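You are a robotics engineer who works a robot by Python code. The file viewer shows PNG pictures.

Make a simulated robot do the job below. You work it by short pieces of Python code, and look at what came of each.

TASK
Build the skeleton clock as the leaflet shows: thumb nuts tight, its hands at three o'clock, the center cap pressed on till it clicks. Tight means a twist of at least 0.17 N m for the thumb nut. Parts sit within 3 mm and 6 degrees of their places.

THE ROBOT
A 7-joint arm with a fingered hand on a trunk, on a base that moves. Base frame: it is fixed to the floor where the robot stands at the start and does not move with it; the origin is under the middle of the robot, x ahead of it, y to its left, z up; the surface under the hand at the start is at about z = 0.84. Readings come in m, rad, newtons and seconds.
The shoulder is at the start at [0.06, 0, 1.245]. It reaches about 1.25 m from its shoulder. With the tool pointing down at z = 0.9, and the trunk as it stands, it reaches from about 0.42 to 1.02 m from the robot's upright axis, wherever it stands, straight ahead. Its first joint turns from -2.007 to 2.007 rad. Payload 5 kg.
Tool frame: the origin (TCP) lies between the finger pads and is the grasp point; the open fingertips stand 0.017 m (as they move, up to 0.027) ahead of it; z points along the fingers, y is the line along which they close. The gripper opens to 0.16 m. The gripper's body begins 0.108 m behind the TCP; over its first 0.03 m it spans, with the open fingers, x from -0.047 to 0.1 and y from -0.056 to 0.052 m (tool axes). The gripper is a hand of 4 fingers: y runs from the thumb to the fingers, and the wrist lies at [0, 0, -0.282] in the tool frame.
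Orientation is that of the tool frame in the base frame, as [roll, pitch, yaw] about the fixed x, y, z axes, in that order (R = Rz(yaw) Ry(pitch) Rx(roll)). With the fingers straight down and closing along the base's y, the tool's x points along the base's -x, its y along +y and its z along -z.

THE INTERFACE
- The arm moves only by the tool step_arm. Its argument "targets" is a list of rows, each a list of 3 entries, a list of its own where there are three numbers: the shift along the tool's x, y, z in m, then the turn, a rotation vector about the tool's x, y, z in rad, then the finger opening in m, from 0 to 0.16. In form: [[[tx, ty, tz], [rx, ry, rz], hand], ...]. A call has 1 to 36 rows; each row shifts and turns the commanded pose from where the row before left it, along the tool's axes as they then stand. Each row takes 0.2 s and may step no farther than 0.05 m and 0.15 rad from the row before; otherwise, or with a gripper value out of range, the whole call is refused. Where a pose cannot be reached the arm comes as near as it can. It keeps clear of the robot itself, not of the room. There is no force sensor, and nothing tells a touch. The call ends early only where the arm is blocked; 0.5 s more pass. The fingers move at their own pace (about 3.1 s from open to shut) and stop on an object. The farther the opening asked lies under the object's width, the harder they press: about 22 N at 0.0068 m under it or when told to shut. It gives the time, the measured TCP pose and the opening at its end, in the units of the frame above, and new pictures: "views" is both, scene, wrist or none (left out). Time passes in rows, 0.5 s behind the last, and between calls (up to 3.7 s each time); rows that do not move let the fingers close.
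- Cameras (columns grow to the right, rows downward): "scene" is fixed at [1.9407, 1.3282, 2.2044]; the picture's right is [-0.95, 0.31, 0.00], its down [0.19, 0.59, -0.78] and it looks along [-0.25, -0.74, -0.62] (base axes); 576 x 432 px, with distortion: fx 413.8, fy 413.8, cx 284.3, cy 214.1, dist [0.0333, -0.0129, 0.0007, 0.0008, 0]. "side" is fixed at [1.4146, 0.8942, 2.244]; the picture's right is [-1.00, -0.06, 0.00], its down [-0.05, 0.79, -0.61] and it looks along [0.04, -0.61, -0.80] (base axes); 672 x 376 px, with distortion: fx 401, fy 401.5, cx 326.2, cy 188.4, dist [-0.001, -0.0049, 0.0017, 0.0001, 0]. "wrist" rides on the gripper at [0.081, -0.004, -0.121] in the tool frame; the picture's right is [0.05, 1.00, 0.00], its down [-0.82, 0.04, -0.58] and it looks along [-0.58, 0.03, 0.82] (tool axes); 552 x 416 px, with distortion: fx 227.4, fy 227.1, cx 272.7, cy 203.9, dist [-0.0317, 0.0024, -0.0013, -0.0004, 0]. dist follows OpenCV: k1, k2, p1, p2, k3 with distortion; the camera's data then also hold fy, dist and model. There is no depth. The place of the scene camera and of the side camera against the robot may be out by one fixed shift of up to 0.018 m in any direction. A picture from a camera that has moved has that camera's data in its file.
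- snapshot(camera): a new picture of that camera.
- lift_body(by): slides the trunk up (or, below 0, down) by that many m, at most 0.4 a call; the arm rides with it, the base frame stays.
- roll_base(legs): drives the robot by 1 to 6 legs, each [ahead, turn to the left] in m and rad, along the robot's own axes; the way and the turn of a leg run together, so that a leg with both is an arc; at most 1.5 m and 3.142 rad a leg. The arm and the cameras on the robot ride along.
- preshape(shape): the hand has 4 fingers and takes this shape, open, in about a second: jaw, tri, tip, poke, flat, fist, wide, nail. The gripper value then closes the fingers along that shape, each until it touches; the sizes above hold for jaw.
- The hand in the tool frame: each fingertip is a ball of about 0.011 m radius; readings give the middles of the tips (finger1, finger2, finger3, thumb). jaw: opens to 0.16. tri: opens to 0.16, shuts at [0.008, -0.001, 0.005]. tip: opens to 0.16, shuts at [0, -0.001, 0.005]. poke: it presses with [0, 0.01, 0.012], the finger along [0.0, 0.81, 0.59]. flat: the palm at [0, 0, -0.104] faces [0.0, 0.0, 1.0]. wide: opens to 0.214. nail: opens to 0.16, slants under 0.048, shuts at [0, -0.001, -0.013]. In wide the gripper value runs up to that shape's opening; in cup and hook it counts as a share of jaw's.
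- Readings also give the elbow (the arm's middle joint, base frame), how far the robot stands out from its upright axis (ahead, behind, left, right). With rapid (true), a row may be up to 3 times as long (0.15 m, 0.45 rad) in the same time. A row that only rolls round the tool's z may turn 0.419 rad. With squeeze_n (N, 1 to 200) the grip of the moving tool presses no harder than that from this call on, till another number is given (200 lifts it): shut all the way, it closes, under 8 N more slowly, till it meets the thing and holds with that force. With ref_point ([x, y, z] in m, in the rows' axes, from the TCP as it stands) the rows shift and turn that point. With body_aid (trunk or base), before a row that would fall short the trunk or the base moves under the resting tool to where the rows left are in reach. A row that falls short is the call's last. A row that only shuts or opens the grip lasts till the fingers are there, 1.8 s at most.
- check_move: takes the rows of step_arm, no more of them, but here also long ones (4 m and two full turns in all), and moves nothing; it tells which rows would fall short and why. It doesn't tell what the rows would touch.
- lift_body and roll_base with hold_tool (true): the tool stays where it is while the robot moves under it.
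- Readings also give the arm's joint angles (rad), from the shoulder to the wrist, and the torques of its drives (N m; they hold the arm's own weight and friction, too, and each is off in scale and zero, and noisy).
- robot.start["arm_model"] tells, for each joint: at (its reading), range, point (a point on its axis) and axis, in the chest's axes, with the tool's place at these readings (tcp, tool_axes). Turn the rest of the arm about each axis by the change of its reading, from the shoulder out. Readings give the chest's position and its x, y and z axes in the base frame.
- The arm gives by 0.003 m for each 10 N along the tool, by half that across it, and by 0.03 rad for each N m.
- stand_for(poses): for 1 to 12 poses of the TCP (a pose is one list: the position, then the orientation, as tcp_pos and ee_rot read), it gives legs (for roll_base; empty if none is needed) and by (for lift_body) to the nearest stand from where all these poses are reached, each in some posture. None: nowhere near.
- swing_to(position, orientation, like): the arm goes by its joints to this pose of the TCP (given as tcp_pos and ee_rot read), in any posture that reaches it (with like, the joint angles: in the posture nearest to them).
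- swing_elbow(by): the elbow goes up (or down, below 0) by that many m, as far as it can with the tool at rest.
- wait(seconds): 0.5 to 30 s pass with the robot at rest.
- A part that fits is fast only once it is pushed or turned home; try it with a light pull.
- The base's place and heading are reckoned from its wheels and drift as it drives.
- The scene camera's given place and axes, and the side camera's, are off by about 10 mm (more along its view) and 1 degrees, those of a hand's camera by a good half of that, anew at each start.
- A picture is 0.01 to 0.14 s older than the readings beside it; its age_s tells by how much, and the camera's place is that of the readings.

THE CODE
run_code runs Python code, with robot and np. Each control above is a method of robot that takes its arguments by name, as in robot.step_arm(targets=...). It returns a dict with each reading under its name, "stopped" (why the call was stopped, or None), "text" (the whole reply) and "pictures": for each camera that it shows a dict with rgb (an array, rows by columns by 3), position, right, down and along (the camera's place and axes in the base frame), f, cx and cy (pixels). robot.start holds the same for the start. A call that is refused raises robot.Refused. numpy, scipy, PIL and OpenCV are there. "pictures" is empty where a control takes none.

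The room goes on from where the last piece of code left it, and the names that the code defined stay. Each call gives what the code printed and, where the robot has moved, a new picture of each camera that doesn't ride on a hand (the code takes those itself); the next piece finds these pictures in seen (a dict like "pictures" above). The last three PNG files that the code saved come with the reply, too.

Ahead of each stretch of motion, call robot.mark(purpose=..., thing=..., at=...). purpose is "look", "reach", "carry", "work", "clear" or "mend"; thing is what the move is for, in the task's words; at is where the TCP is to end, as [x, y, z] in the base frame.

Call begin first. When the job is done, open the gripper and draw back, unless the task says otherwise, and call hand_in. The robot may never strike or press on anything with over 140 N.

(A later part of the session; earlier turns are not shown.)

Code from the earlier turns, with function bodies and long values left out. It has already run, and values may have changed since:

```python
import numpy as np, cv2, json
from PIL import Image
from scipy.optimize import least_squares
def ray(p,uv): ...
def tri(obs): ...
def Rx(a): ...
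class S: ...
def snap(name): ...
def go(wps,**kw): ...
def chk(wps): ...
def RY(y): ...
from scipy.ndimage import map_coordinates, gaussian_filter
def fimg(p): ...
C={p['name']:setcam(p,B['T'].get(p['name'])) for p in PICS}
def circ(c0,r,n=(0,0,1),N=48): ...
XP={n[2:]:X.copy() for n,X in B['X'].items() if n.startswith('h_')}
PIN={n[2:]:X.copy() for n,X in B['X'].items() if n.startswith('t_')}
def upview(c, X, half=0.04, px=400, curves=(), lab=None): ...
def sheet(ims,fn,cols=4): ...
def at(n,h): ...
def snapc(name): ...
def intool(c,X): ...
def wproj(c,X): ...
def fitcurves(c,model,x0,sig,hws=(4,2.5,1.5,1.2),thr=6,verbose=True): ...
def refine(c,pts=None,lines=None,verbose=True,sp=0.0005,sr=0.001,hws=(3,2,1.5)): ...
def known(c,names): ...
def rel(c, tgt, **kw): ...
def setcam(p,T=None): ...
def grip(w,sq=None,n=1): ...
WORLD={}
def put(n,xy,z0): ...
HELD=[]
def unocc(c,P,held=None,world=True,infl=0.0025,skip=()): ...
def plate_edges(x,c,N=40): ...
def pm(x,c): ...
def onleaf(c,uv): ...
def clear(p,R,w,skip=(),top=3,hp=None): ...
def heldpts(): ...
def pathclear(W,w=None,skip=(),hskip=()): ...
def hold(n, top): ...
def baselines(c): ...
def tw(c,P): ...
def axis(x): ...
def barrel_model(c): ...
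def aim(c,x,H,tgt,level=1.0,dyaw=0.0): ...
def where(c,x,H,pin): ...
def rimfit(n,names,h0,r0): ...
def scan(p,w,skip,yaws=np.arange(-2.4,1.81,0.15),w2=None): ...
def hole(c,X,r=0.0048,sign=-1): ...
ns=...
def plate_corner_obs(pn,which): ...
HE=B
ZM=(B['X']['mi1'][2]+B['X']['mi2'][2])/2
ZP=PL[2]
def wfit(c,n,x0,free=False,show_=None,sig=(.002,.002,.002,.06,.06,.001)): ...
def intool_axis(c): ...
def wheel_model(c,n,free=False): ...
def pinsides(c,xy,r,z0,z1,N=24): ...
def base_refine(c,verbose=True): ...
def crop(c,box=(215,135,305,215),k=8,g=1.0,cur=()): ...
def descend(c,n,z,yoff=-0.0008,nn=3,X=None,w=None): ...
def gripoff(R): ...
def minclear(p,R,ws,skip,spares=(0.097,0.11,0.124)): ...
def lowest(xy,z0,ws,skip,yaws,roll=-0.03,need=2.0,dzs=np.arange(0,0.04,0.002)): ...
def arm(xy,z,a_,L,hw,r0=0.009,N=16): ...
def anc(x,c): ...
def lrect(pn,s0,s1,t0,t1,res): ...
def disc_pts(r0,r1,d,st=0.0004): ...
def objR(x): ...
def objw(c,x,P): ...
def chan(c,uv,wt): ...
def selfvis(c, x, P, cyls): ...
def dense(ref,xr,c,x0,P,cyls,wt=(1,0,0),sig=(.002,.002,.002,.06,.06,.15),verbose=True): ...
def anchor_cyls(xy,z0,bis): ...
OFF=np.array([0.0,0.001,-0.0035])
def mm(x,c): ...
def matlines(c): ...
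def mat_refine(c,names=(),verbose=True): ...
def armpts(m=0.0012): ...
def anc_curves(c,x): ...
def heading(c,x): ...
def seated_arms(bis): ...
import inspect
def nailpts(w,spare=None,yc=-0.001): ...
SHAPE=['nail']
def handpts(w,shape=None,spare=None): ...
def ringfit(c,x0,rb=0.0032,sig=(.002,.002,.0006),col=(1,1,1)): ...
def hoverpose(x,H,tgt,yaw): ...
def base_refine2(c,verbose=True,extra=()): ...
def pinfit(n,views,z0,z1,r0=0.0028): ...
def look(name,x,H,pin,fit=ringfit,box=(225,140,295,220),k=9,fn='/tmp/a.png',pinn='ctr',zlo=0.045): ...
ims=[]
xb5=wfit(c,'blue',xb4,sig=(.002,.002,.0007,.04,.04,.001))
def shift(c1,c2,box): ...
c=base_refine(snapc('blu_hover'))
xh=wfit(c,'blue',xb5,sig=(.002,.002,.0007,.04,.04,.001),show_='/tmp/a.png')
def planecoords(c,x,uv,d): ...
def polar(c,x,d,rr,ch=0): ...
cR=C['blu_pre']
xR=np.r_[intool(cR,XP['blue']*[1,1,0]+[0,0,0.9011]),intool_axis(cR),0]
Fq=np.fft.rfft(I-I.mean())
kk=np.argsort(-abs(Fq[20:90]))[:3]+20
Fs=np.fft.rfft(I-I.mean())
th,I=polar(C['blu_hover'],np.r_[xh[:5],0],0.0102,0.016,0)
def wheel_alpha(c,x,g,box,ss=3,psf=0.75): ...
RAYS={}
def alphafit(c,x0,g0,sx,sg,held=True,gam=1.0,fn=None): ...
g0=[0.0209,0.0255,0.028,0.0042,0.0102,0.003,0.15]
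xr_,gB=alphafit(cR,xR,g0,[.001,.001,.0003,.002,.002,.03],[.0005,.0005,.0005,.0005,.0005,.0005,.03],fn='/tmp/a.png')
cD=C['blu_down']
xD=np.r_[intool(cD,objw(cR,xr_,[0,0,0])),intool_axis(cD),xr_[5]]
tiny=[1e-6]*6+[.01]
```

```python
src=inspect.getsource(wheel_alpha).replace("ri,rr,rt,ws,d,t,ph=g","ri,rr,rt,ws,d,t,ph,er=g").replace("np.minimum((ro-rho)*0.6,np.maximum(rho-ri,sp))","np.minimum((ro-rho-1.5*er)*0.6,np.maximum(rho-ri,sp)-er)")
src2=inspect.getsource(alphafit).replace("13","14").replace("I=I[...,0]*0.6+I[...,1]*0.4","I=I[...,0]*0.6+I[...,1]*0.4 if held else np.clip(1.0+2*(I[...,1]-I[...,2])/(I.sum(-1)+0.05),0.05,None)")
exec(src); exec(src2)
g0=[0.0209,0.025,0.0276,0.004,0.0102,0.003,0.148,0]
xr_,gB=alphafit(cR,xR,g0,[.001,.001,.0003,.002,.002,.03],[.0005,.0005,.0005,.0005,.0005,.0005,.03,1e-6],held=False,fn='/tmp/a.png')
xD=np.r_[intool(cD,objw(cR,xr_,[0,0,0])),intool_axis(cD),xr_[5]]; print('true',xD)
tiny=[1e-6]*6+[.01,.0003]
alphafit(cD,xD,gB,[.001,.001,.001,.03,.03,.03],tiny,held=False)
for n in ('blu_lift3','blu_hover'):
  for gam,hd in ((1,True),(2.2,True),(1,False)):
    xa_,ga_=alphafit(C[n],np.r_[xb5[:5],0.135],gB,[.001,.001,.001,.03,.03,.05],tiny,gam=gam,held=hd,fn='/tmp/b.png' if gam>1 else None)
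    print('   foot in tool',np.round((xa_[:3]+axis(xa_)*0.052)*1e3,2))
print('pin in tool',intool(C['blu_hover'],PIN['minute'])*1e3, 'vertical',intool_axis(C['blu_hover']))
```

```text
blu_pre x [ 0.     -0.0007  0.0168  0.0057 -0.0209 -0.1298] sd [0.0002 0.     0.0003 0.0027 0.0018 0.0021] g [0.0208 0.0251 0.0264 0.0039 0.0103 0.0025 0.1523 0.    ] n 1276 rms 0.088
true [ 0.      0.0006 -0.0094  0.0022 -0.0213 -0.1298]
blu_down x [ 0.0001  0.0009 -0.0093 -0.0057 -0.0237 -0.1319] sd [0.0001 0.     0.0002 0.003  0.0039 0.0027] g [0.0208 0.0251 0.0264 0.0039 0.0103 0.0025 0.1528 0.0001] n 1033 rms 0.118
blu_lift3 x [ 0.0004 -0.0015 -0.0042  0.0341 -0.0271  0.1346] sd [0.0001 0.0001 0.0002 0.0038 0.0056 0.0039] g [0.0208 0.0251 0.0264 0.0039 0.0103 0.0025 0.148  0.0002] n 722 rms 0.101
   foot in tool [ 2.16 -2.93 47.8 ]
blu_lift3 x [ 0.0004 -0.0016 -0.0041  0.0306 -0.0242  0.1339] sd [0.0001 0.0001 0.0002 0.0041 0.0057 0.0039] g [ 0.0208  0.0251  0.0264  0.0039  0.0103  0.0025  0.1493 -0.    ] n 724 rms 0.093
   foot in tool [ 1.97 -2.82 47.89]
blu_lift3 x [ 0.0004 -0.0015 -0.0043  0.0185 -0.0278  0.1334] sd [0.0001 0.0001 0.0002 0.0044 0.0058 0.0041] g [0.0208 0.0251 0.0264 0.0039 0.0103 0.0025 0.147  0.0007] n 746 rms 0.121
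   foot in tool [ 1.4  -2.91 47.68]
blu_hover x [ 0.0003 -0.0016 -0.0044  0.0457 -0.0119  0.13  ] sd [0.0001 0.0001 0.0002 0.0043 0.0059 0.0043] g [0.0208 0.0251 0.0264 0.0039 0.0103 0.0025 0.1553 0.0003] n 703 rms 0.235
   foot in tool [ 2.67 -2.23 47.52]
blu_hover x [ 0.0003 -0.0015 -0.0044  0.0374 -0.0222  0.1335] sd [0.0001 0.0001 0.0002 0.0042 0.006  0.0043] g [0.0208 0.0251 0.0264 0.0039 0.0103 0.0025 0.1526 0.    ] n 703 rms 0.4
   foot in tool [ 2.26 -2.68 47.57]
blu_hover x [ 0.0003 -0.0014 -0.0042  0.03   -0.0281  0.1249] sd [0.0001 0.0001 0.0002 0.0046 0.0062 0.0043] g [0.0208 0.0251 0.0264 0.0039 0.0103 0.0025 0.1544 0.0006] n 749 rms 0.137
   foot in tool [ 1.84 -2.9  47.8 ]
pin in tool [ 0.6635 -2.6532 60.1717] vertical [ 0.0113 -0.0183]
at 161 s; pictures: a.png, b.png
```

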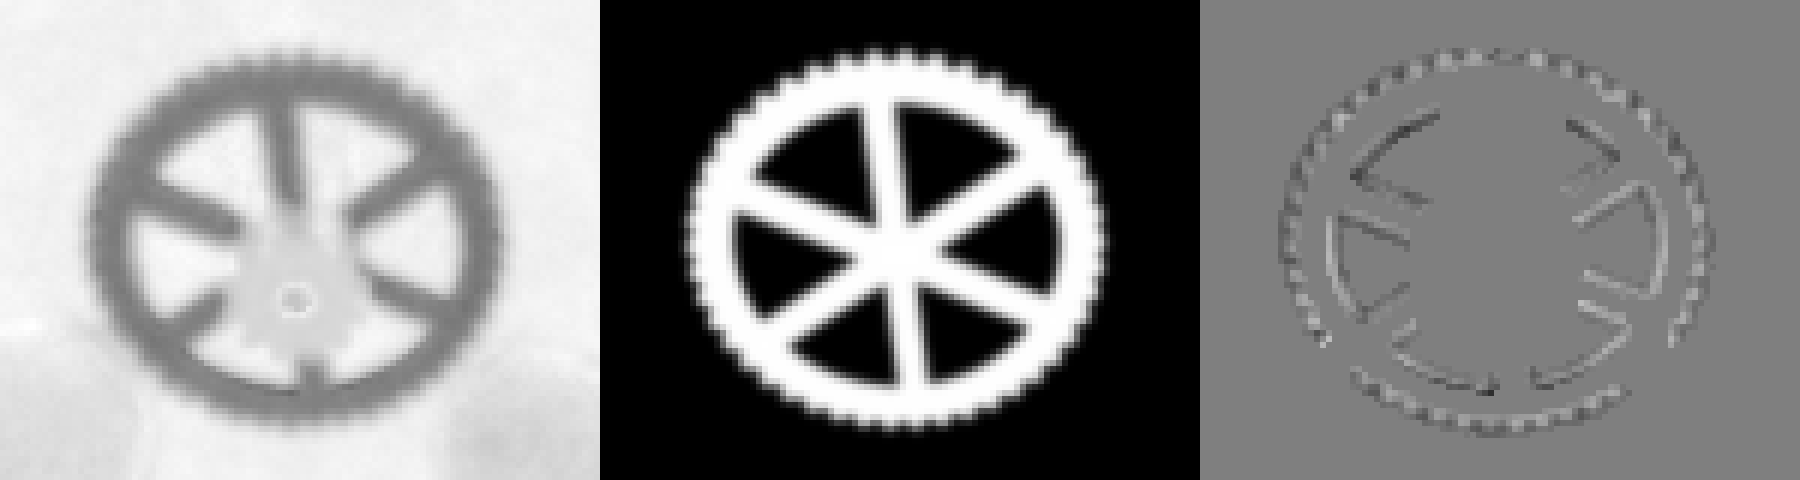

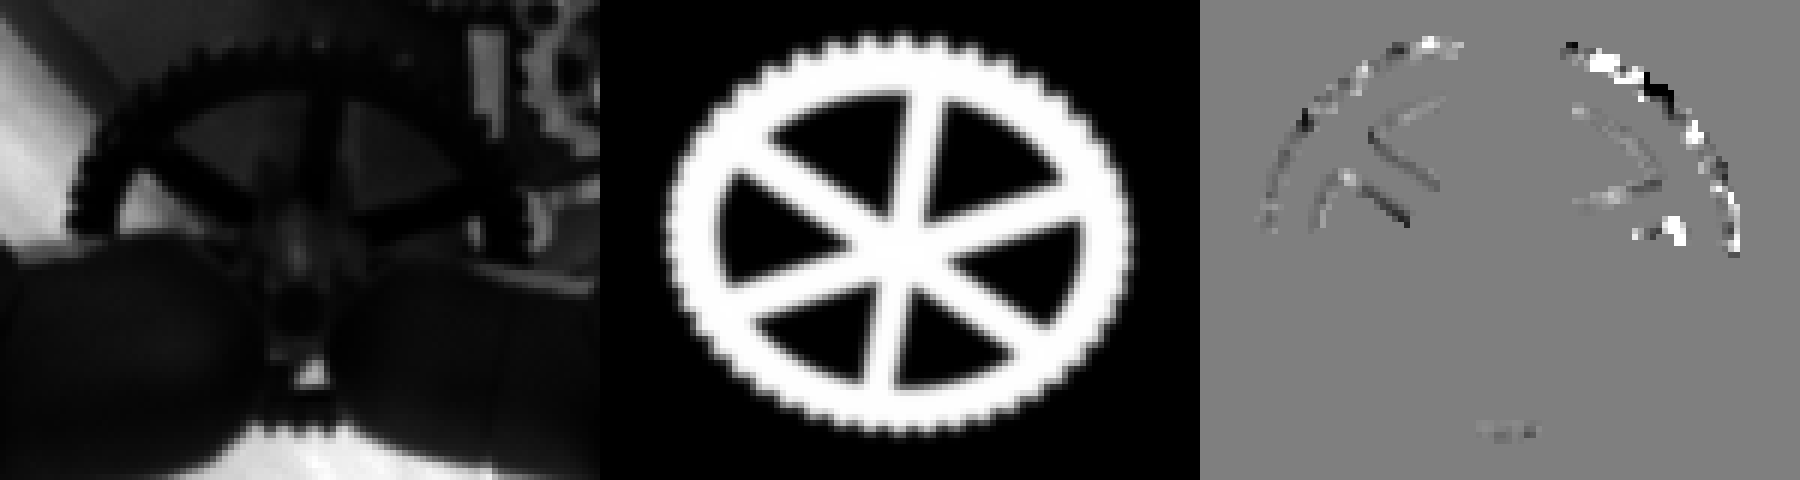

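```python
xbl=np.array([0.0003,-0.0015,-0.0043,0.032,-0.024,0.133]); c=C['blu_hover']; where(c,xbl,0.052,PIN['minute'])
r=go([dict(aim(c,xbl,0.052,PIN['minute']+[0,0,0.003],level=0.7),n=3)])
```

```text
bottom-pin mm [-1.45  0.3  12.49] top-pin [-0.34  0.13] tilt [-0.021  0.003] bottom above plate 63.3
t 162.4 tcp [0.8479, -0.211, 0.9659] err mm [ 0.1  2.5 -4.1] rot [-0.001  0.001 -0.002] w 0.005 stop None
at 162 s; pictures: scene, side
```

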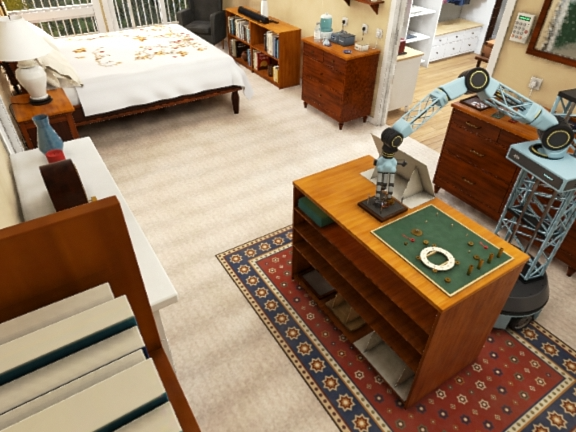

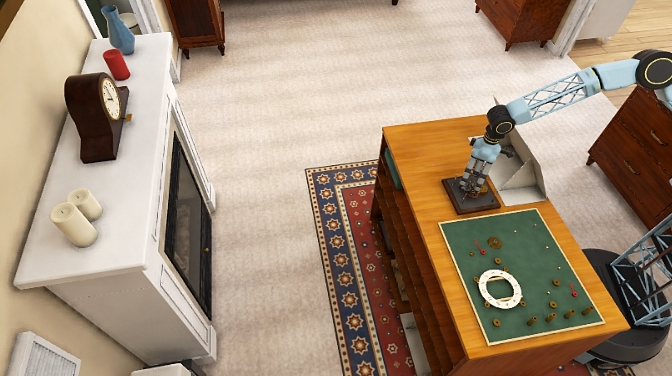

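```python
def bluelook(name):
    c=base_refine(snapc(name)); xs=[alphafit(c,xbl,gB,[.001,.001,.002,.03,.03,.05],tiny,gam=gam,held=hd)[0] for gam,hd in ((2.2,True),(1,False))]
    x=np.mean(xs,0); where(c,x,0.052,PIN['minute']); where(c,xbl,0.052,PIN['minute'])
    Image.fromarray(crop(c,(200,110,320,225),8,1.8,pinsides(c,PIN['minute'][:2],0.0029,ZP,0.916))).save('/tmp/b.png'); return c,x
c,x_=bluelook('blu_low')
```

```text
refine [-0.63  0.14  0.64] [-0.1  0.   0.2] pts {} lines [32, 21, 14, 29, 42] med 0.16
blu_low x [ 0.0004 -0.0015 -0.0046  0.0403 -0.0212  0.1335] sd [0.0001 0.0001 0.0002 0.0043 0.0058 0.004 ] g [ 0.0208  0.0251  0.0264  0.0039  0.0103  0.0025  0.1511 -0.    ] n 707 rms 0.221
blu_low x [ 0.0003 -0.0014 -0.0043  0.0331 -0.0245  0.1242] sd [0.0001 0.0001 0.0002 0.0044 0.0062 0.0042] g [0.0208 0.0251 0.0264 0.0039 0.0103 0.0025 0.1549 0.0006] n 746 rms 0.133
bottom-pin mm [-0.69  1.5   2.6 ] top-pin [-0.15  1.39] tilt [-0.01   0.002] bottom above plate 53.4
bottom-pin mm [-0.46  1.29  2.47] top-pin [-0.12  1.34] tilt [-0.007 -0.001] bottom above plate 53.3
at 162 s; pictures: b.png
```

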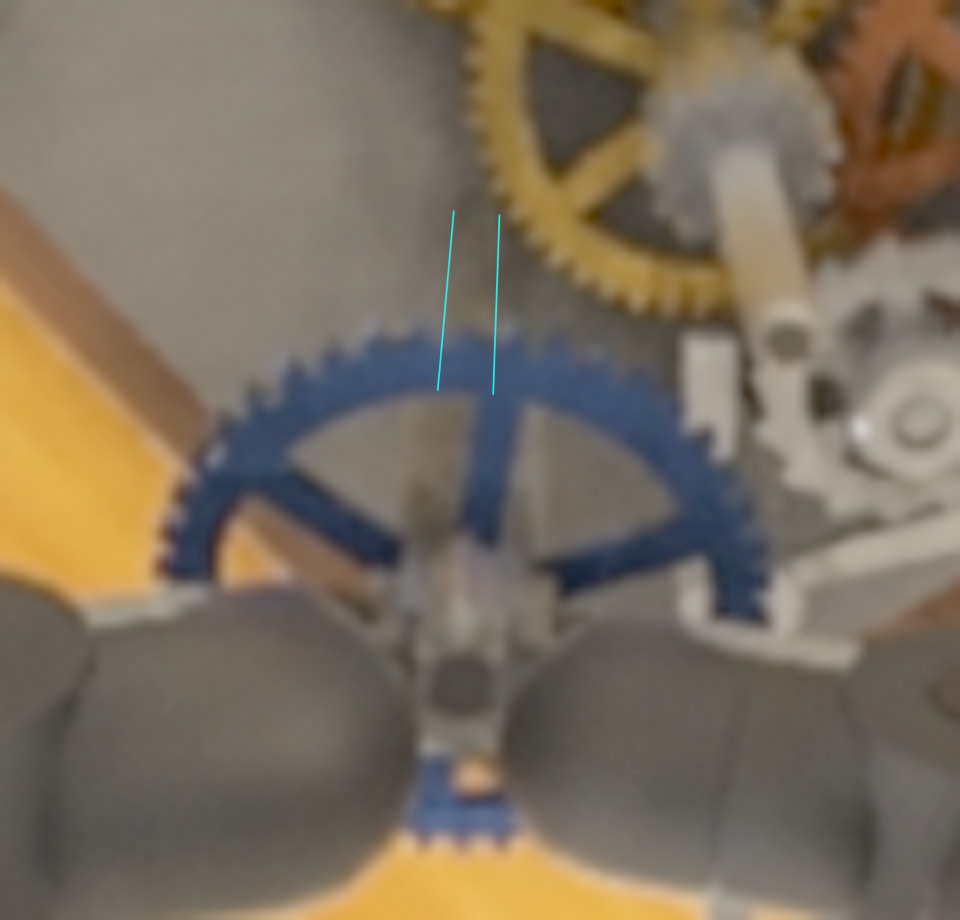

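```python
r=go([dict(p=S.p+[0.0006,-0.0009,-0.001]),dict(p=S.p+[0.0006,-0.0009,-0.002]),dict(p=S.p+[0.0008,-0.0006,-0.0085],n=4)]); print(r['fingertips'])
c,x_=bluelook('blu_in')
```

```text
t 163.9 tcp [0.8477, -0.2135, 0.9581] err mm [-0.9  0.6 -3.4] rot [-0.004 -0.002 -0.003] w 0.005 stop None
[[0.0294, 0.0945, 0.004], [-0.0004, 0.0121, -0.0121], [-0.03, 0.094, 0.0051], [-0.0001, -0.0164, -0.0138]]
refine [0.31 0.86 0.02] [0.1 0.  0.2] pts {} lines [32, 16, 14, 28, 42] med 0.16
blu_in x [ 0.0002 -0.0016 -0.004   0.0527 -0.026   0.1395] sd [0.0001 0.0001 0.0002 0.004  0.0056 0.0039] g [ 0.0208  0.0251  0.0264  0.0039  0.0103  0.0025  0.1482 -0.    ] n 692 rms 0.206
blu_in x [ 0.0001 -0.0014 -0.004   0.0516 -0.0302  0.1315] sd [0.0001 0.0001 0.0002 0.0049 0.0059 0.0042] g [0.0208 0.0251 0.0264 0.0039 0.0103 0.0025 0.15   0.0005] n 727 rms 0.131
bottom-pin mm [-0.8   0.39 -5.82] top-pin [0.45 0.25] tilt [-0.024  0.003] bottom above plate 45.0
bottom-pin mm [ 0.13  0.2  -5.58] top-pin [0.34 0.3 ] tilt [-0.004 -0.002] bottom above plate 45.2
at 164 s; pictures: scene, side, b.png
```

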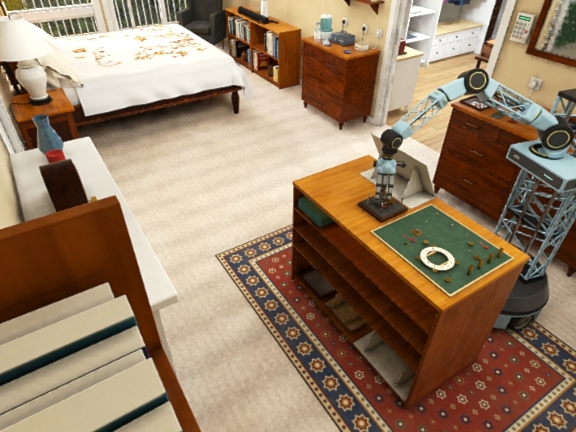

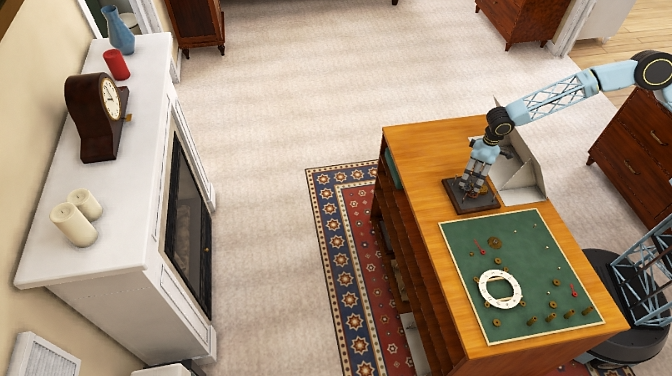

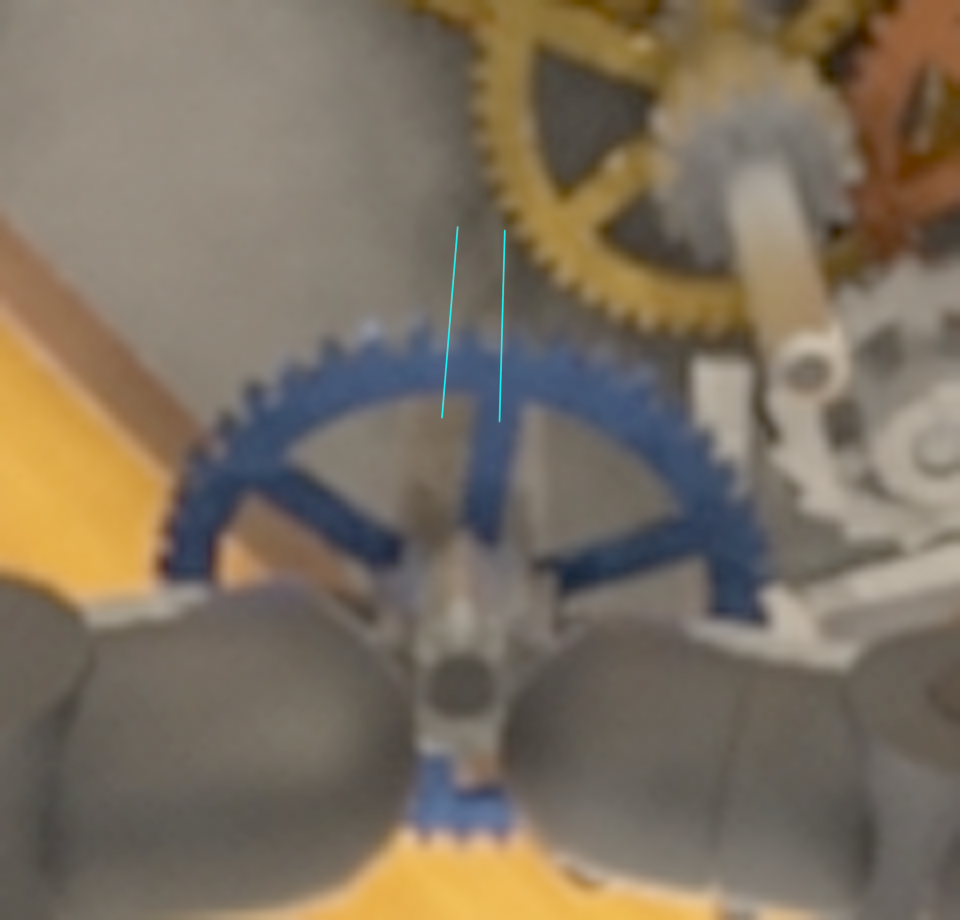

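```python
W=[dict(p=S.p+[-0.0002,-0.0002,-0.034],n=4),dict(p=S.p+[-0.0002,-0.0002,-0.0445],n=3)]
print(pathclear(W,w=0.005,skip=['pin_minute'],hskip=['cannon']))
r=go(W); print(r['fingertips'])
c,x_=bluelook('blu_seat')
```

```text
[ 0.848 -0.214  0.927] (11.0, 'pin_ctr', 'f20') (4.0, 'centre', 'held')
[ 0.848 -0.214  0.917] (11.0, 'pin_ctr', 'f20') (4.0, 'centre', 'held')
4.0
t 165.6 tcp [0.8476, -0.2134, 0.9146] err mm [-0.8  0.9 -2.4] rot [-0.004 -0.002 -0.003] w 0.0045 stop None
[[0.0294, 0.0945, 0.004], [-0.0004, 0.0121, -0.0121], [-0.03, 0.094, 0.0051], [-0.0001, -0.0164, -0.0138]]
refine [-0.47  0.13 -0.  ] [-0.   0.2  0.9] pts {} lines [25, 15, 21, 27, 42] med 0.2
blu_seat x [ 0.0008 -0.0013 -0.0045  0.0265 -0.0247  0.1333] sd [0.0001 0.0001 0.0002 0.0053 0.0074 0.0046] g [ 0.0208  0.0251  0.0264  0.0039  0.0103  0.0025  0.1568 -0.0001] n 621 rms 0.504
blu_seat x [ 0.0003 -0.0015 -0.0043  0.0517 -0.0092  0.1297] sd [0.0001 0.0001 0.0002 0.0047 0.0062 0.0044] g [0.0208 0.0251 0.0264 0.0039 0.0103 0.0025 0.1536 0.0002] n 712 rms 0.155
bottom-pin mm [ -0.86   0.41 -49.24] top-pin [-0.47  0.02] tilt [-0.007  0.008] bottom above plate 1.6
bottom-pin mm [ -0.48  -0.27 -49.29] top-pin [-0.27 -0.18] tilt [-0.004 -0.002] bottom above plate 1.5
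at 166 s; pictures: scene, side, b.png
```

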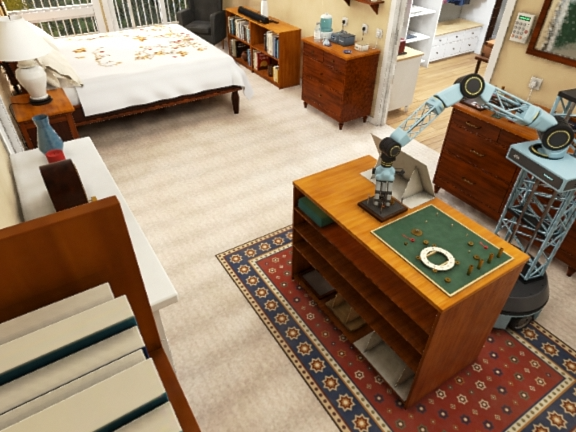

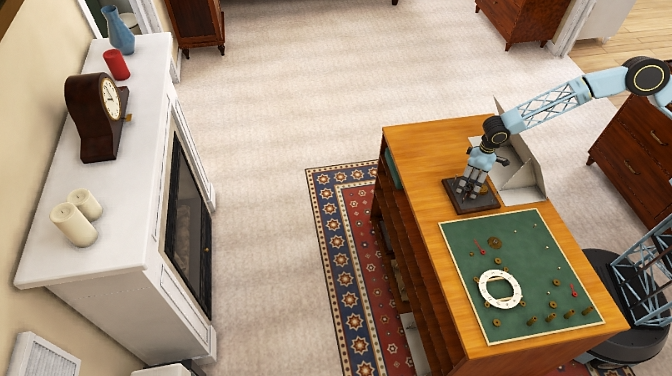

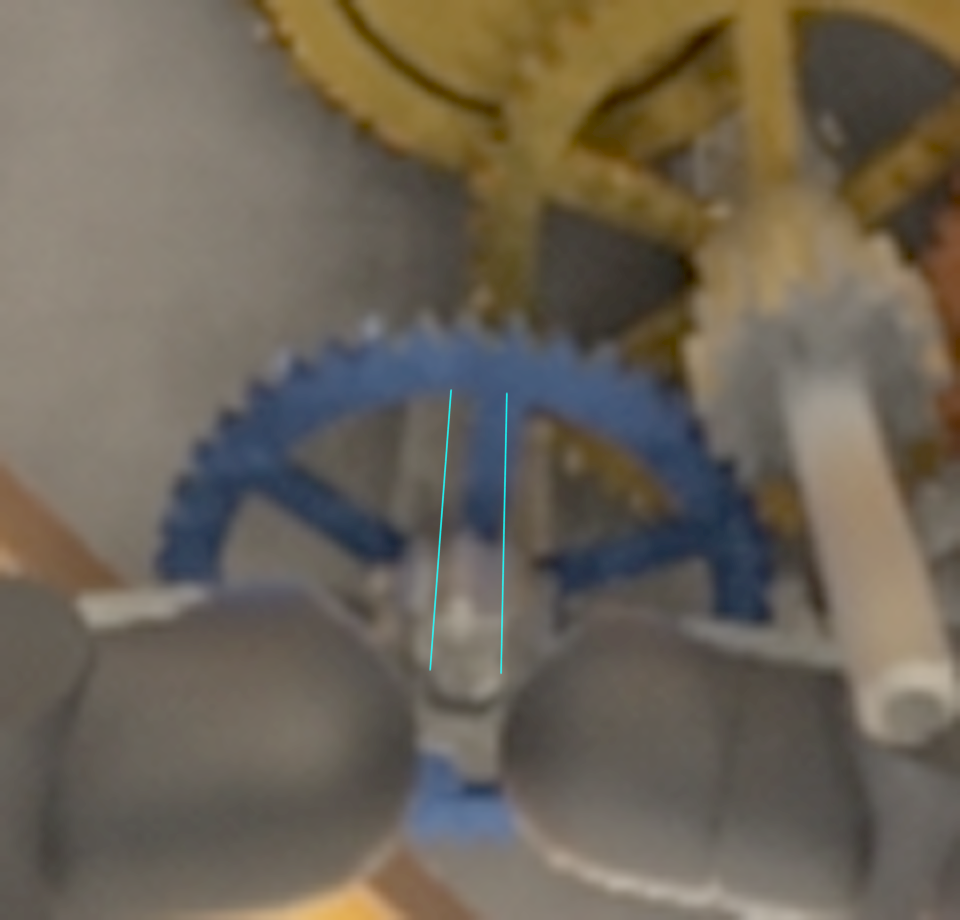

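```python
HELD[:]=[]; put('blue',PIN['minute'],ZP)
print(clear(C['blu_seat']['T'][0],S.R,0.026,skip=['pin_minute'],top=4,hp=handpts(0.026,spare=0.11)))
robot.mark(purpose='clear',thing='blue wheel',at=[float(PIN['minute'][0]),float(PIN['minute'][1]),0.97])
grip(0.024)
r=go([dict(p=S.p+[0,0,0.055],step=0.028)])
c=base_refine(snapc('blu_up'))
x0=np.r_[intool(c,np.r_[PIN['minute'][:2],ZP+0.052]),intool_axis(c),0.0032]
xs=wfit(c,'blue',x0,sig=(.002,.002,.002,.01,.01,.001)); print('blue top above plate',(tw(c,xs[:3])[2]-ZP)*1e3,(tw(c,xs[:3])-PIN['minute'])[:2]*1e3)
Image.fromarray(crop(c,(170,60,370,220),6,1.3)).save('/tmp/a.png')
lowest(PIN['ctr'][:2],ZP+0.049,(0.008,0.024),['pin_ctr','cannon'],np.arange(-2,1.3,0.1),roll=-0.02,need=2)
for yw in (-1.2,-0.9,-0.72,-0.42): print(yw,minclear(np.r_[XP['hourw'][:2],ZM+0.0035],RY(yw)@Rx(-0.02),(0.008,0.026),['hourw']))
```

```text
[(4.7, 'blue', 'tnail'), (9.2, 'pin_sBR', 'th1'), (9.6, 'pin_ctr', 'f20'), (10.3, 'cannon', 'f20')]
t 167.2 tcp [0.8473, -0.2139, 0.9139] err mm [-1.1  0.4 -3.1] rot [-0.004 -0.002 -0.003] w 0.0232 stop None
tips [-0.0002, 0.022, -0.011] [-0.0004, -0.0254, -0.0137]
t 168.1 tcp [0.8475, -0.2135, 0.9677] err mm [-0.9  0.8 -4.3] rot [-0.004 -0.003 -0.003] w 0.0237 stop None
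refine [-0.08  0.49  0.74] [ 0.5 -0.   0.6] pts {} lines [32, 21, 28, 29, 42] med 0.18
fit [ 0.0021 -0.0024  0.0528  0.036  -0.025   0.0035] sd [0.0001 0.0001 0.0004 0.0061 0.0059 0.0001] n [50, 52, 21] med px 0.11
blue top above plate 50.5720250866849 [0.3853 0.1573]
-2.0 dz mm 0 (7.4, 'blue', 'fnail') below: (7.4, 'blue', 'fnail')
-1.9 dz mm 0 (7.4, 'blue', 'fnail') below: (7.4, 'blue', 'fnail')
-1.8 dz mm 0 (3.8, 'pin_sTR', 'f30') below: (3.8, 'pin_sTR', 'f30')
-1.7 dz mm 24 (2.3, 'pin_sTR', 'f30') below: (1.7, 'pin_sTR', 'f30')
-1.6 dz mm 28 (2.6, 'pin_sTR', 'f30') below: (1.6, 'pin_sTR', 'f30')
-1.5 dz mm 18 (2.1, 'pin_sTR', 'f30') below: (1.4, 'pin_sTR', 'f30')
-1.4 dz mm 0 (2.9, 'pin_sTR', 'f30') below: (2.9, 'pin_sTR', 'f30')
-1.3 dz mm 0 (7.7, 'esc', 'f20') below: (7.7, 'esc', 'f20')
-1.2 dz mm 6 (2.4, 'pin_sTL', 'f10') below: (1.6, 'pin_sTL', 'f10')
-1.1 dz mm 22 (2.1, 'pin_sTL', 'f10') below: (1.3, 'pin_sTL', 'f10')
-1.0 dz mm 28 (2.7, 'pin_sTL', 'f10') below: (1.6, 'pin_sTL', 'f10')
-0.9 dz mm 18 (2.4, 'pin_sTL', 'f10') below: (1.7, 'pin_sTL', 'f10')
-0.8 dz mm 0 (6.7, 'pin_sTL', 'f10') below: (6.7, 'pin_sTL', 'f10')
-0.7 dz mm 0 (6.9, 'blue', 'tnail') below: (6.9, 'blue', 'tnail')
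-0.6 dz mm 0 (5.2, 'pin_sTL', 'f30') below: (5.2, 'pin_sTL', 'f30')
-0.5 dz mm 22 (2.5, 'pin_sTL', 'f30') below: (1.8, 'pin_sTL', 'f30')
-0.4 dz mm 28 (2.7, 'pin_sTL', 'f30') below: (1.6, 'pin_sTL', 'f30')
-0.3 dz mm 20 (2.3, 'pin_sTL', 'f30') below: (1.4, 'pin_sTL', 'f30')
-0.2 dz mm 2 (2.5, 'pin_sTL', 'f30') below: (1.7, 'blue', 'th0')
-0.1 dz mm 2 (2.1, 'blue', 'th0') below: (0.3, 'blue', 'th0')
0.0 dz mm 4 (3.1, 'blue', 'th0') below: (1.3, 'blue', 'th0')
0.1 dz mm 4 (2.7, 'blue', 'th0') below: (0.8, 'blue', 'th0')
0.2 dz mm 4 (2.5, 'blue', 'th0') below: (0.5, 'blue', 'th0')
0.3 dz mm 4 (2.5, 'blue', 'th0') below: (0.5, 'blue', 'th0')
0.4 dz mm 4 (2.5, 'blue', 'th0') below: (0.5, 'blue', 'th0')
0.5 dz mm 16 (2.4, 'pin_sBL', 'f10') below: (1.7, 'pin_sBL', 'f10')
0.6 dz mm 28 (2.9, 'pin_sBL', 'f10') below: (1.8, 'pin_sBL', 'f10')
0.7 dz mm 26 (2.2, 'pin_sBL', 'f10') below: (1.4, 'pin_sBL', 'f10')
0.8 dz mm 2 (2.5, 'pin_sBL', 'f10') below: (1.5, 'blue', 'th0')
0.9 dz mm 0 (3.2, 'blue', 'th0') below: (3.2, 'blue', 'th0')
1.0 dz mm 0 (5.1, 'blue', 'th0') below: (5.1, 'blue', 'th0')
1.1 dz mm 8 (2.2, 'pin_sBL', 'f30') below: (1.8, 'pin_sBL', 'f30')
1.2 dz mm 28 (2.9, 'pin_sBL', 'f30') below: (1.8, 'pin_sBL', 'f30')
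-1.2 (-5.0, 'cap', 'f10')
-0.9 (-3.0, 'cap', 'f30')
-0.72 (-9.8, 'cap', 'f30')
-0.42 (-10.7, 'nut3', 'f10')
at 168 s; pictures: scene, side, a.png
```

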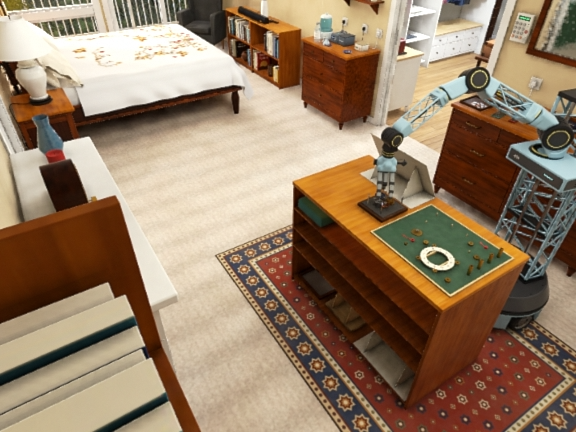

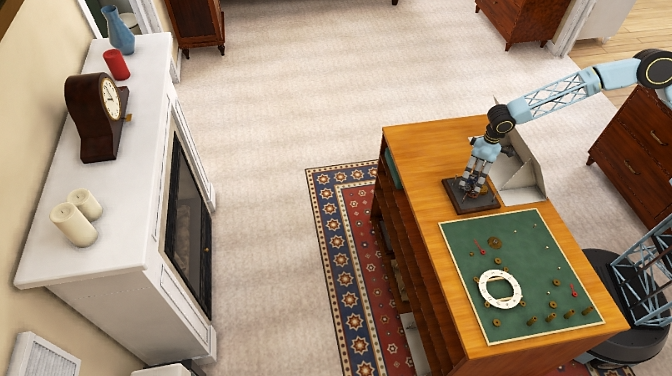

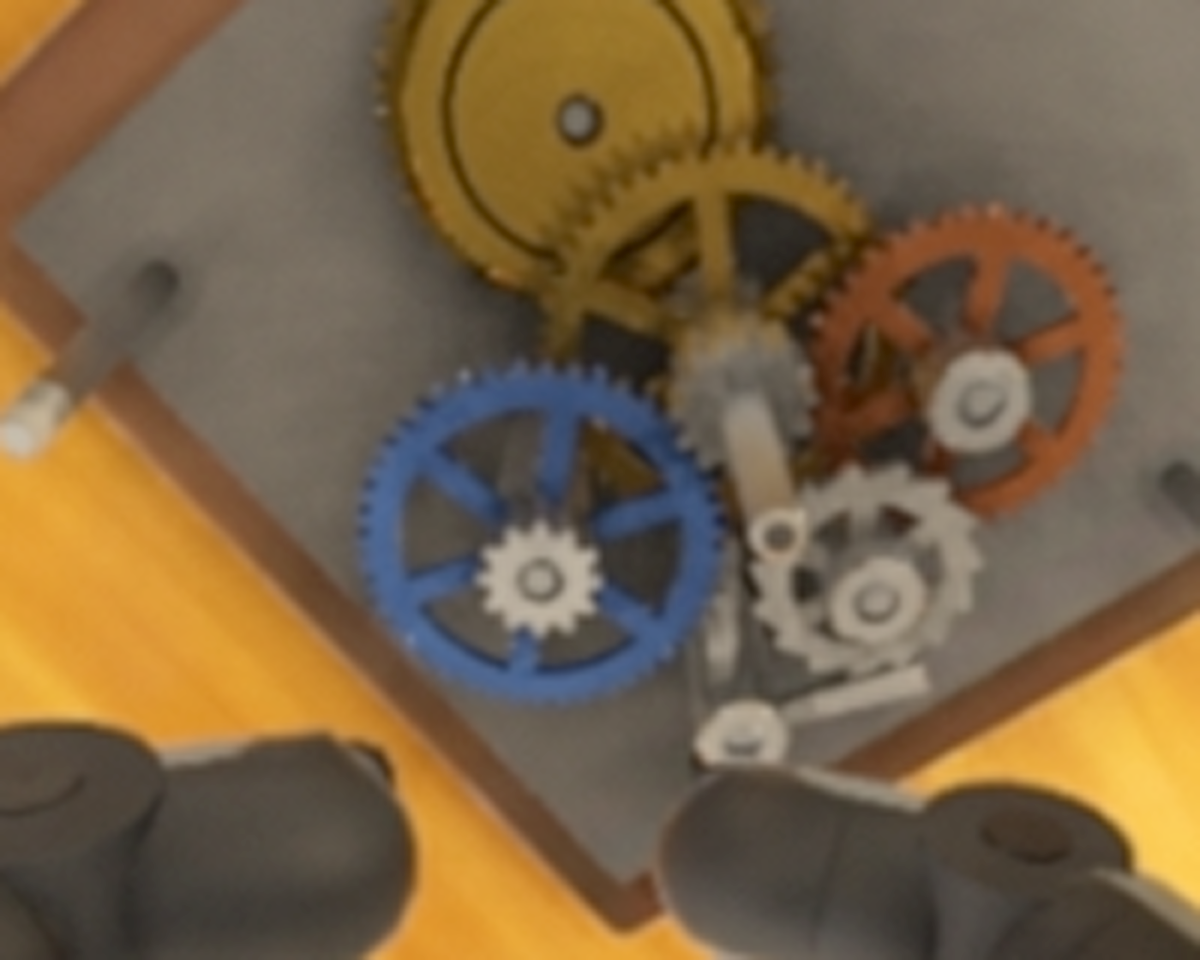

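```python
def views_of(X,half=0.04,px=300,nmax=8,curves=(),dmax=0.6):
    ims=[]
    for n,c in C.items():
        uv=wproj(c,X)[0]; sh=SHAPE[0]; SHAPE[0]='nail' if c['i']>=C['can_pre']['i'] else 'tip'
        ok=10<uv[0]<542 and 10<uv[1]<330 and (X-c['position'])@c['along']>0.05 and np.linalg.norm(X-c['position'])<dmax and unocc(c,X,held=[],world=False)[0]; SHAPE[0]=sh
        if ok and not n.startswith('leaf'): ims.append((np.linalg.norm(X-c['position']),n))
    ims.sort(); out=[];ps=[]
    for d,n in ims:
        if all(np.linalg.norm(C[n]['position']-q)>0.015 for q in ps): ps.append(C[n]['position']); out.append(n)
    out=out[:nmax]; return out,[upview(C[n],X,half,px,curves) for n in out]
ns,ims=views_of(XP['mhand']+[0.005,-0.02,0],0.06,380); print(ns); sheet(ims,'/tmp/a.png',4)
ns,ims=views_of(XP['hourw']-[0,0,0.007],0.04,380); print(ns); sheet(ims,'/tmp/b.png',4)
WORLD['mptr']=[(0.841+0.012*t,0.1116-0.065*t,0.004,ZM,ZM+0.009) for t in np.linspace(0.1,1,10)]
for yw in np.arange(-2.2,1.5,0.15):
    print(round(yw,2),min(clear(np.r_[XP['hourw'][:2],ZM+0.0035],RY(yw)@Rx(-0.02),0,skip=['hourw'],top=1,hp=handpts(w,spare=s))[0] for w in (0.008,0.026) for s in (0.095,0.11,0.124)))
```

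```text
Traceback (most recent call last):
  File "code135", line 11, in <module>
    ns,ims=views_of(XP['mhand']+[0.005,-0.02,0],0.06,380); print(ns); sheet(ims,'/tmp/a.png',4)
           ~~~~~~~~^^^^^^^^^^^^^^^^^^^^^^^^^^^^^^^^^^^^^^
  File "code135", line 4, in views_of
    uv=wproj(c,X)[0]; sh=SHAPE[0]; SHAPE[0]='nail' if c['i']>=C['can_pre']['i'] else 'tip'
                                                      ~^^^^^
KeyError: 'i'
at 168 s; pictures: none, as the robot has not moved
```

```python
SHAPE[0]='nail'
def views_of(X,half=0.04,px=300,nmax=8,curves=(),dmax=0.6):
    ims=[]
    for n,c in C.items():
        uv=wproj(c,X)[0]; sh=SHAPE[0]; SHAPE[0]=c.get('shp','nail' if n[:3] in('can','blu') else 'tip')
        ok=10<uv[0]<542 and 10<uv[1]<330 and (X-c['position'])@c['along']>0.05 and np.linalg.norm(X-c['position'])<dmax and unocc(c,X,held=[],world=False)[0]; SHAPE[0]=sh
        if ok and not n.startswith('leaf'): ims.append((np.linalg.norm(X-c['position']),n))
    ims.sort(); out=[];ps=[]
    for d,n in ims:
        if all(np.linalg.norm(C[n]['position']-q)>0.015 for q in ps): ps.append(C[n]['position']); out.append(n)
    out=out[:nmax]; return out,[upview(C[n],X,half,px,curves) for n in out]
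def snapc(name):
    p=snap(name); p['shp']=SHAPE[0]; c=setcam(p); C[name]=c; return c
ns,ims=views_of(XP['mhand']+[0.005,-0.02,0],0.06,380); print(ns); sheet(ims,'/tmp/a.png',4)
ns,ims=views_of(XP['hourw']-[0,0,0.007],0.04,380); print(ns); sheet(ims,'/tmp/b.png',4)
WORLD['mptr']=[(0.841+0.012*t,0.1116-0.065*t,0.004,ZM,ZM+0.009) for t in np.linspace(0.1,1,10)]
for yw in np.arange(-2.2,1.5,0.15):
    print(round(yw,2),min(clear(np.r_[XP['hourw'][:2],ZM+0.0035],RY(yw)@Rx(-0.02),0,skip=['hourw'],top=1,hp=handpts(w,spare=s))[0] for w in (0.008,0.026) for s in (0.095,0.11,0.124)))
```

```text
['cop_down3', 'cop_grip', 'cop_pre', 'bar_down', 'bar_pre4', 'way1', 'base1', 'start']
['cop_down3', 'cop_grip', 'cop_pre', 'anc_down', 'anc_lift', 'bar_down', 'bar_pre2', 'bar_pre4']
-2.2 (10.6, 'mptr', 'f10')
-2.05 (11.4, 'mptr', 'f10')
-1.9 (11.9, 'mptr', 'f20')
-1.75 (9.7, 'mptr', 'f20')
-1.6 (8.3, 'mptr', 'f20')
-1.45 (-1.2, 'cap', 'f10')
-1.3 (-9.8, 'cap', 'f10')
-1.15 (0.6, 'cap', 'f10')
-1.0 (8.0, 'mhand', 'f10')
-0.85 (-8.4, 'cap', 'f30')
-0.7 (-8.4, 'cap', 'f30')
-0.55 (-7.6, 'nut3', 'f10')
-0.4 (-12.5, 'nut3', 'f10')
-0.25 (-6.4, 'nut3', 'f10')
-0.1 (2.0, 'dial', 'f30')
0.05 (-4.7, 'nut3', 'f30')
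0.2 (-12.2, 'nut3', 'f30')
0.35 (-9.0, 'nut3', 'f30')
0.5 (2.0, 'nut3', 'f30')
0.65 (14.1, 'nut3', 'f30')
0.8 (21.4, 'mptr', 'th0')
0.95 (15.8, 'mptr', 'th0')
1.1 (11.5, 'mptr', 'th0')
1.25 (8.5, 'mptr', 'th0')
1.4 (6.4, 'mptr', 'th0')
at 168 s; pictures: a.png, b.png
```

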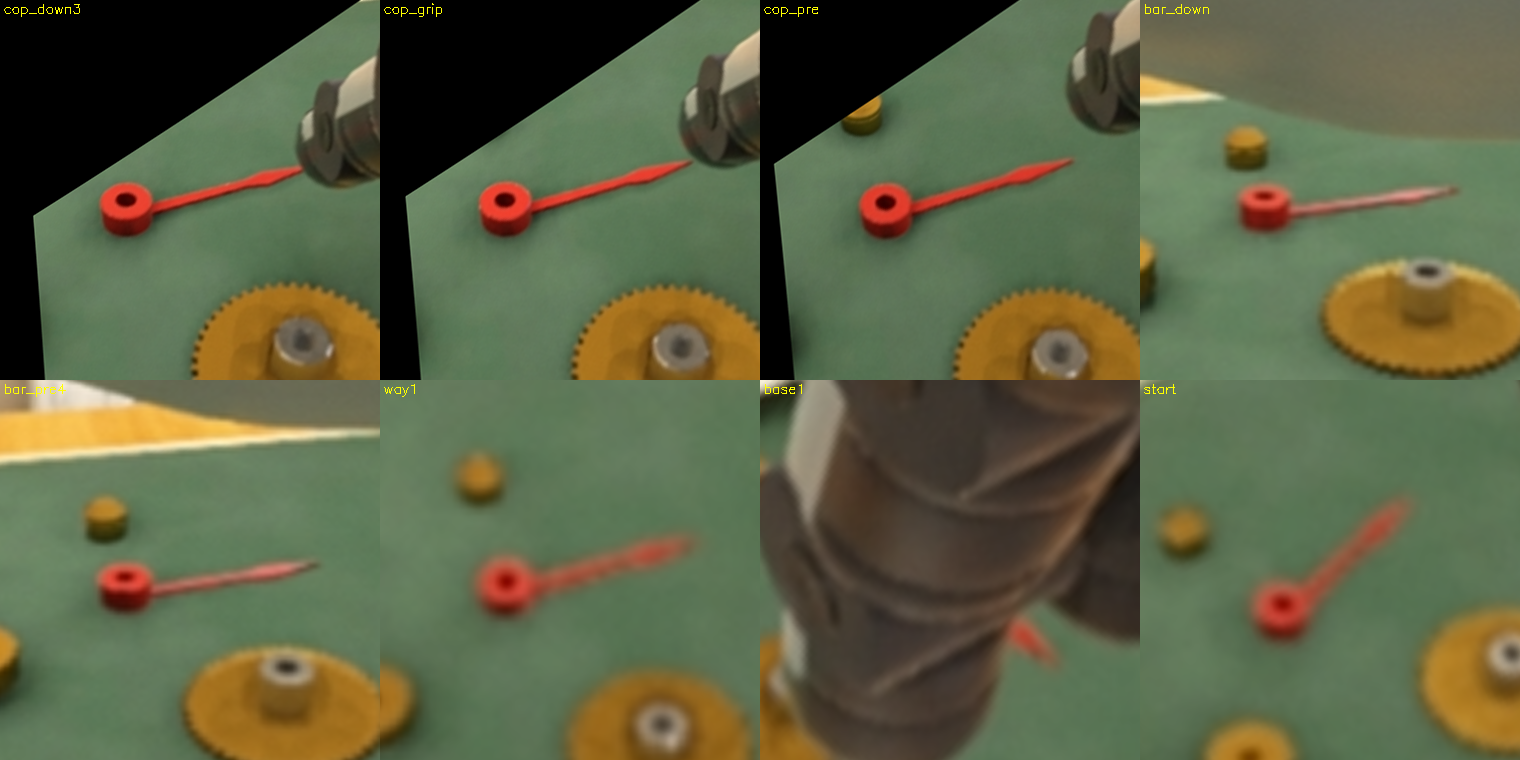

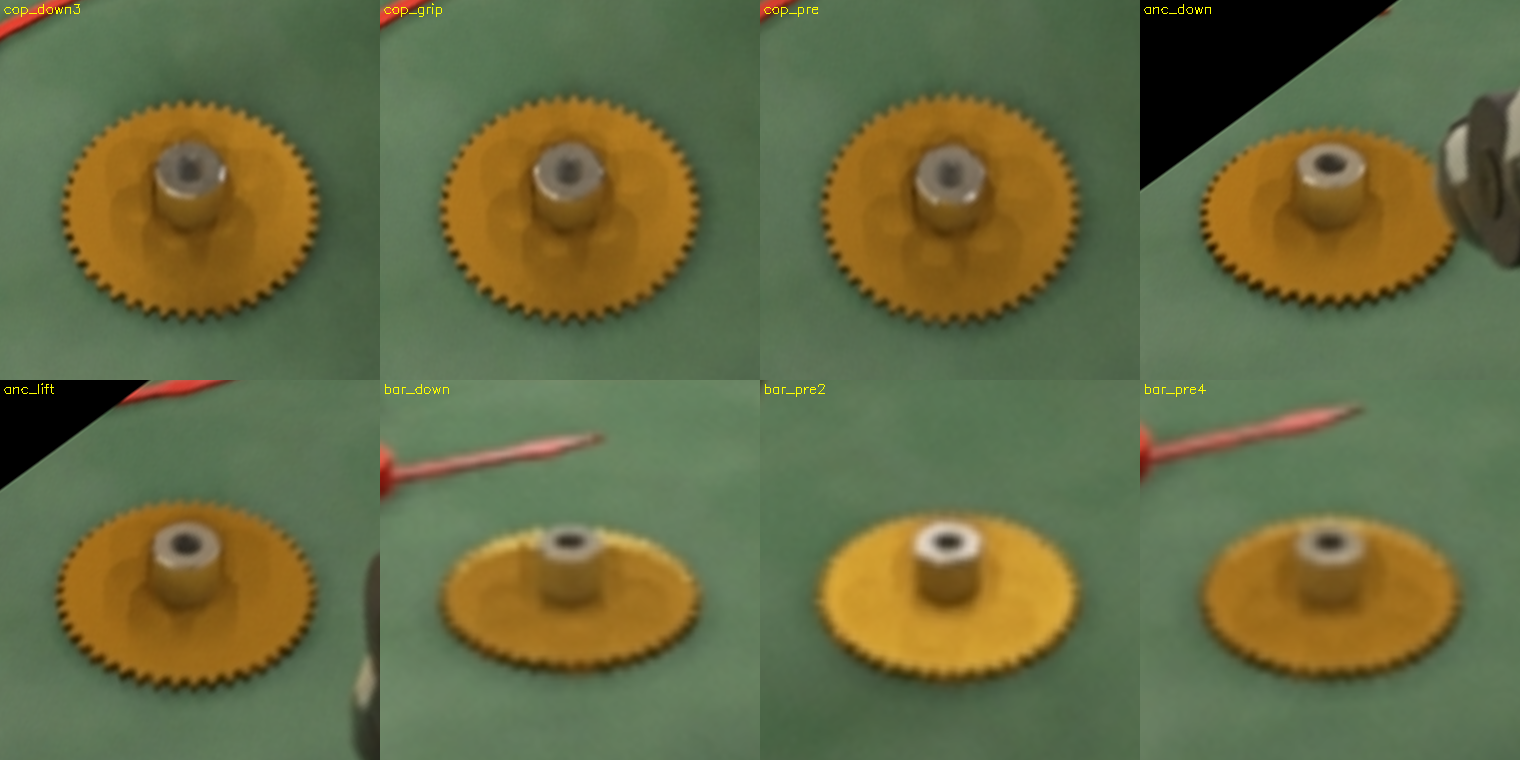

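```python
ns,ims=views_of(XP['cap'],0.016,300,curves=[circ(np.r_[XP['cap'][:2],ZM],0.007),circ(np.r_[XP['cap'][:2],ZM+0.01],0.007)]); print(ns); sheet(ims,'/tmp/a.png',4)
# minute hand tip
def px_from_up(c,X,half,px,q):
    o=c['position']; d=X-o; d=d/np.linalg.norm(d); r=np.cross(d,[0,0,1.]); r/=np.linalg.norm(r); dn=np.cross(d,r)
    g=((np.array(q,float)+.5)/px*2-1)*half; return wproj(c,X+g[0]*r+g[1]*dn)[0]
X0=XP['mhand']+[0.005,-0.02,0]
tipX,e=tri([(C[n],px_from_up(C[n],X0,0.06,380,q)) for n,q in (('cop_pre',(1076-760,159)),('bar_down',(1461-1140,190)),('bar_pre4',(320,564-380)),('cop_grip',(694-380,161)))]); print(tipX,e)
d=tipX-XP['mhand']; print(np.hypot(*d[:2]),np.arctan2(d[1],d[0]))
WORLD['mptr']=[(*(XP['mhand'][:2]+d[:2]*t),0.003,ZM+0.003,ZM+0.007) for t in np.linspace(0.1,1,14)]
for yw in (-1.1,-1.05,-1.0,-0.95):
    print(round(yw,2),sorted(set(sum([clear(np.r_[XP['hourw'][:2],ZM+0.0035],RY(yw)@Rx(-0.02),0,skip=['hourw'],top=2,hp=handpts(w,spare=s)) for w in (0.008,0.026) for s in (0.09,0.1,0.11,0.124)],[])))[:3])
```

```text
['mat2', 'esc_grip', 'bar_pre4', 'cen_up', 'cen_low', 'way1', 'start']
[0.8677 0.0481 0.8491] [array([ 0.6, -0.3]), array([0. , 0.1]), array([-0.2, -0. ]), array([-0.5, -0. ])]
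0.06884271969035159 -1.1721790958285419
-1.1 [(0.6, 'mhand', 'f10'), (4.5, 'mptr', 'f30'), (6.3, 'cap', 'f10')]
-1.05 [(2.5, 'mhand', 'f10'), (5.6, 'mptr', 'f30'), (9.9, 'mhand', 'f10')]
-1.0 [(4.9, 'mhand', 'f10'), (6.4, 'mptr', 'f30'), (8.2, 'cap', 'f30')]
-0.95 [(2.6, 'cap', 'f30'), (5.9, 'cap', 'f30'), (7.0, 'mptr', 'f30')]
at 168 s; pictures: a.png
```

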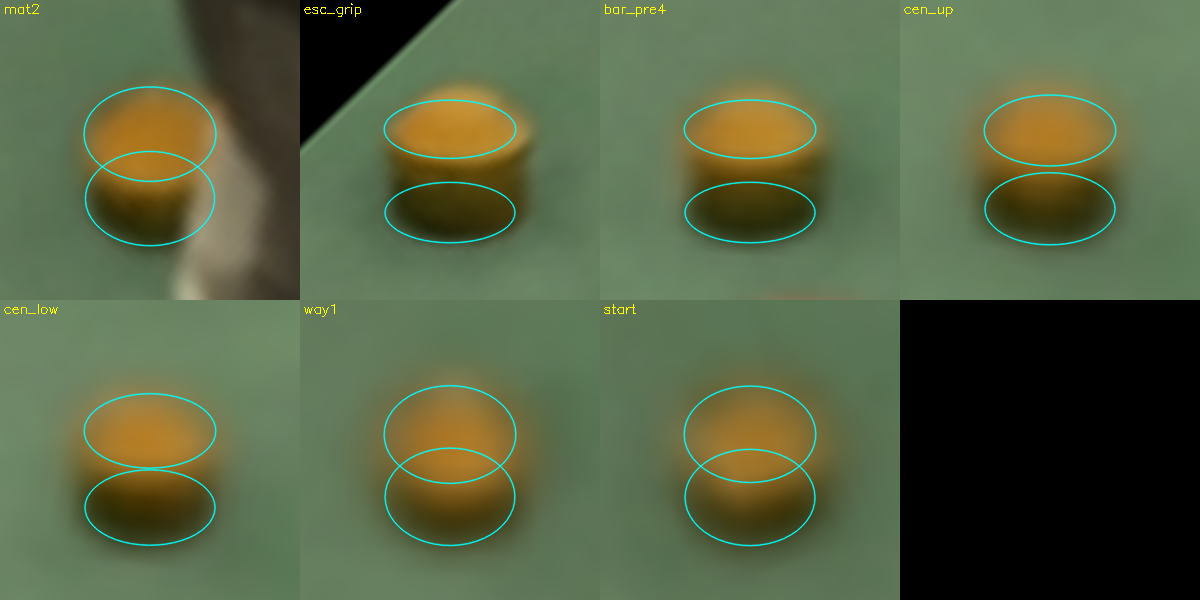

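```python
Rh=RY(-1.0)@Rx(-0.02); tg=np.r_[XP['hourw'][:2],ZM+0.003+0.028]
W=[dict(p=S.p+[-0.003,0.012,0.004],w=0.026),dict(p=[0.81,-0.05,0.972],R=RY(-0.75)@Rx(-0.02)),dict(p=tg-OFF+[0.003,-0.012,0.016],R=Rh),dict(p=tg-OFF,n=2)]
print(pathclear(W)); chk(W)
robot.mark(purpose='reach',thing='hour wheel',at=[float(v) for v in np.r_[XP['hourw'][:2],ZM+0.0035]])
r=go(W); print(r['fingertips'])
```

```text
[ 0.845 -0.202  0.976] (26.5, 'pin_ctr', 'f20') 
[ 0.81  -0.05   0.972] (21.3, 'pin_ctr', 'tnail') 
[0.789 0.051 0.9  ] (37.9, 'hourw', 'fnail') 
[0.786 0.063 0.884] (22.7, 'hourw', 'fnail') 
21.3
every row is in reach
fingertips at the last pose, as now bent (base frame): [[0.873, 0.156, 0.898], [0.804, 0.076, 0.892], [0.906, 0.107, 0.898], [0.764, 0.051, 0.894]]
t 170.6 tcp [0.7853, 0.0653, 0.881] err mm [-0.3  2.4 -2.7] rot [-0.     0.003  0.001] w 0.0248 stop None
[[0.0296, 0.1233, -0.0151], [-0.0004, 0.0223, -0.0113], [-0.0301, 0.1253, -0.0152], [0.0001, -0.0261, -0.0137]]
at 171 s; pictures: scene, side
```

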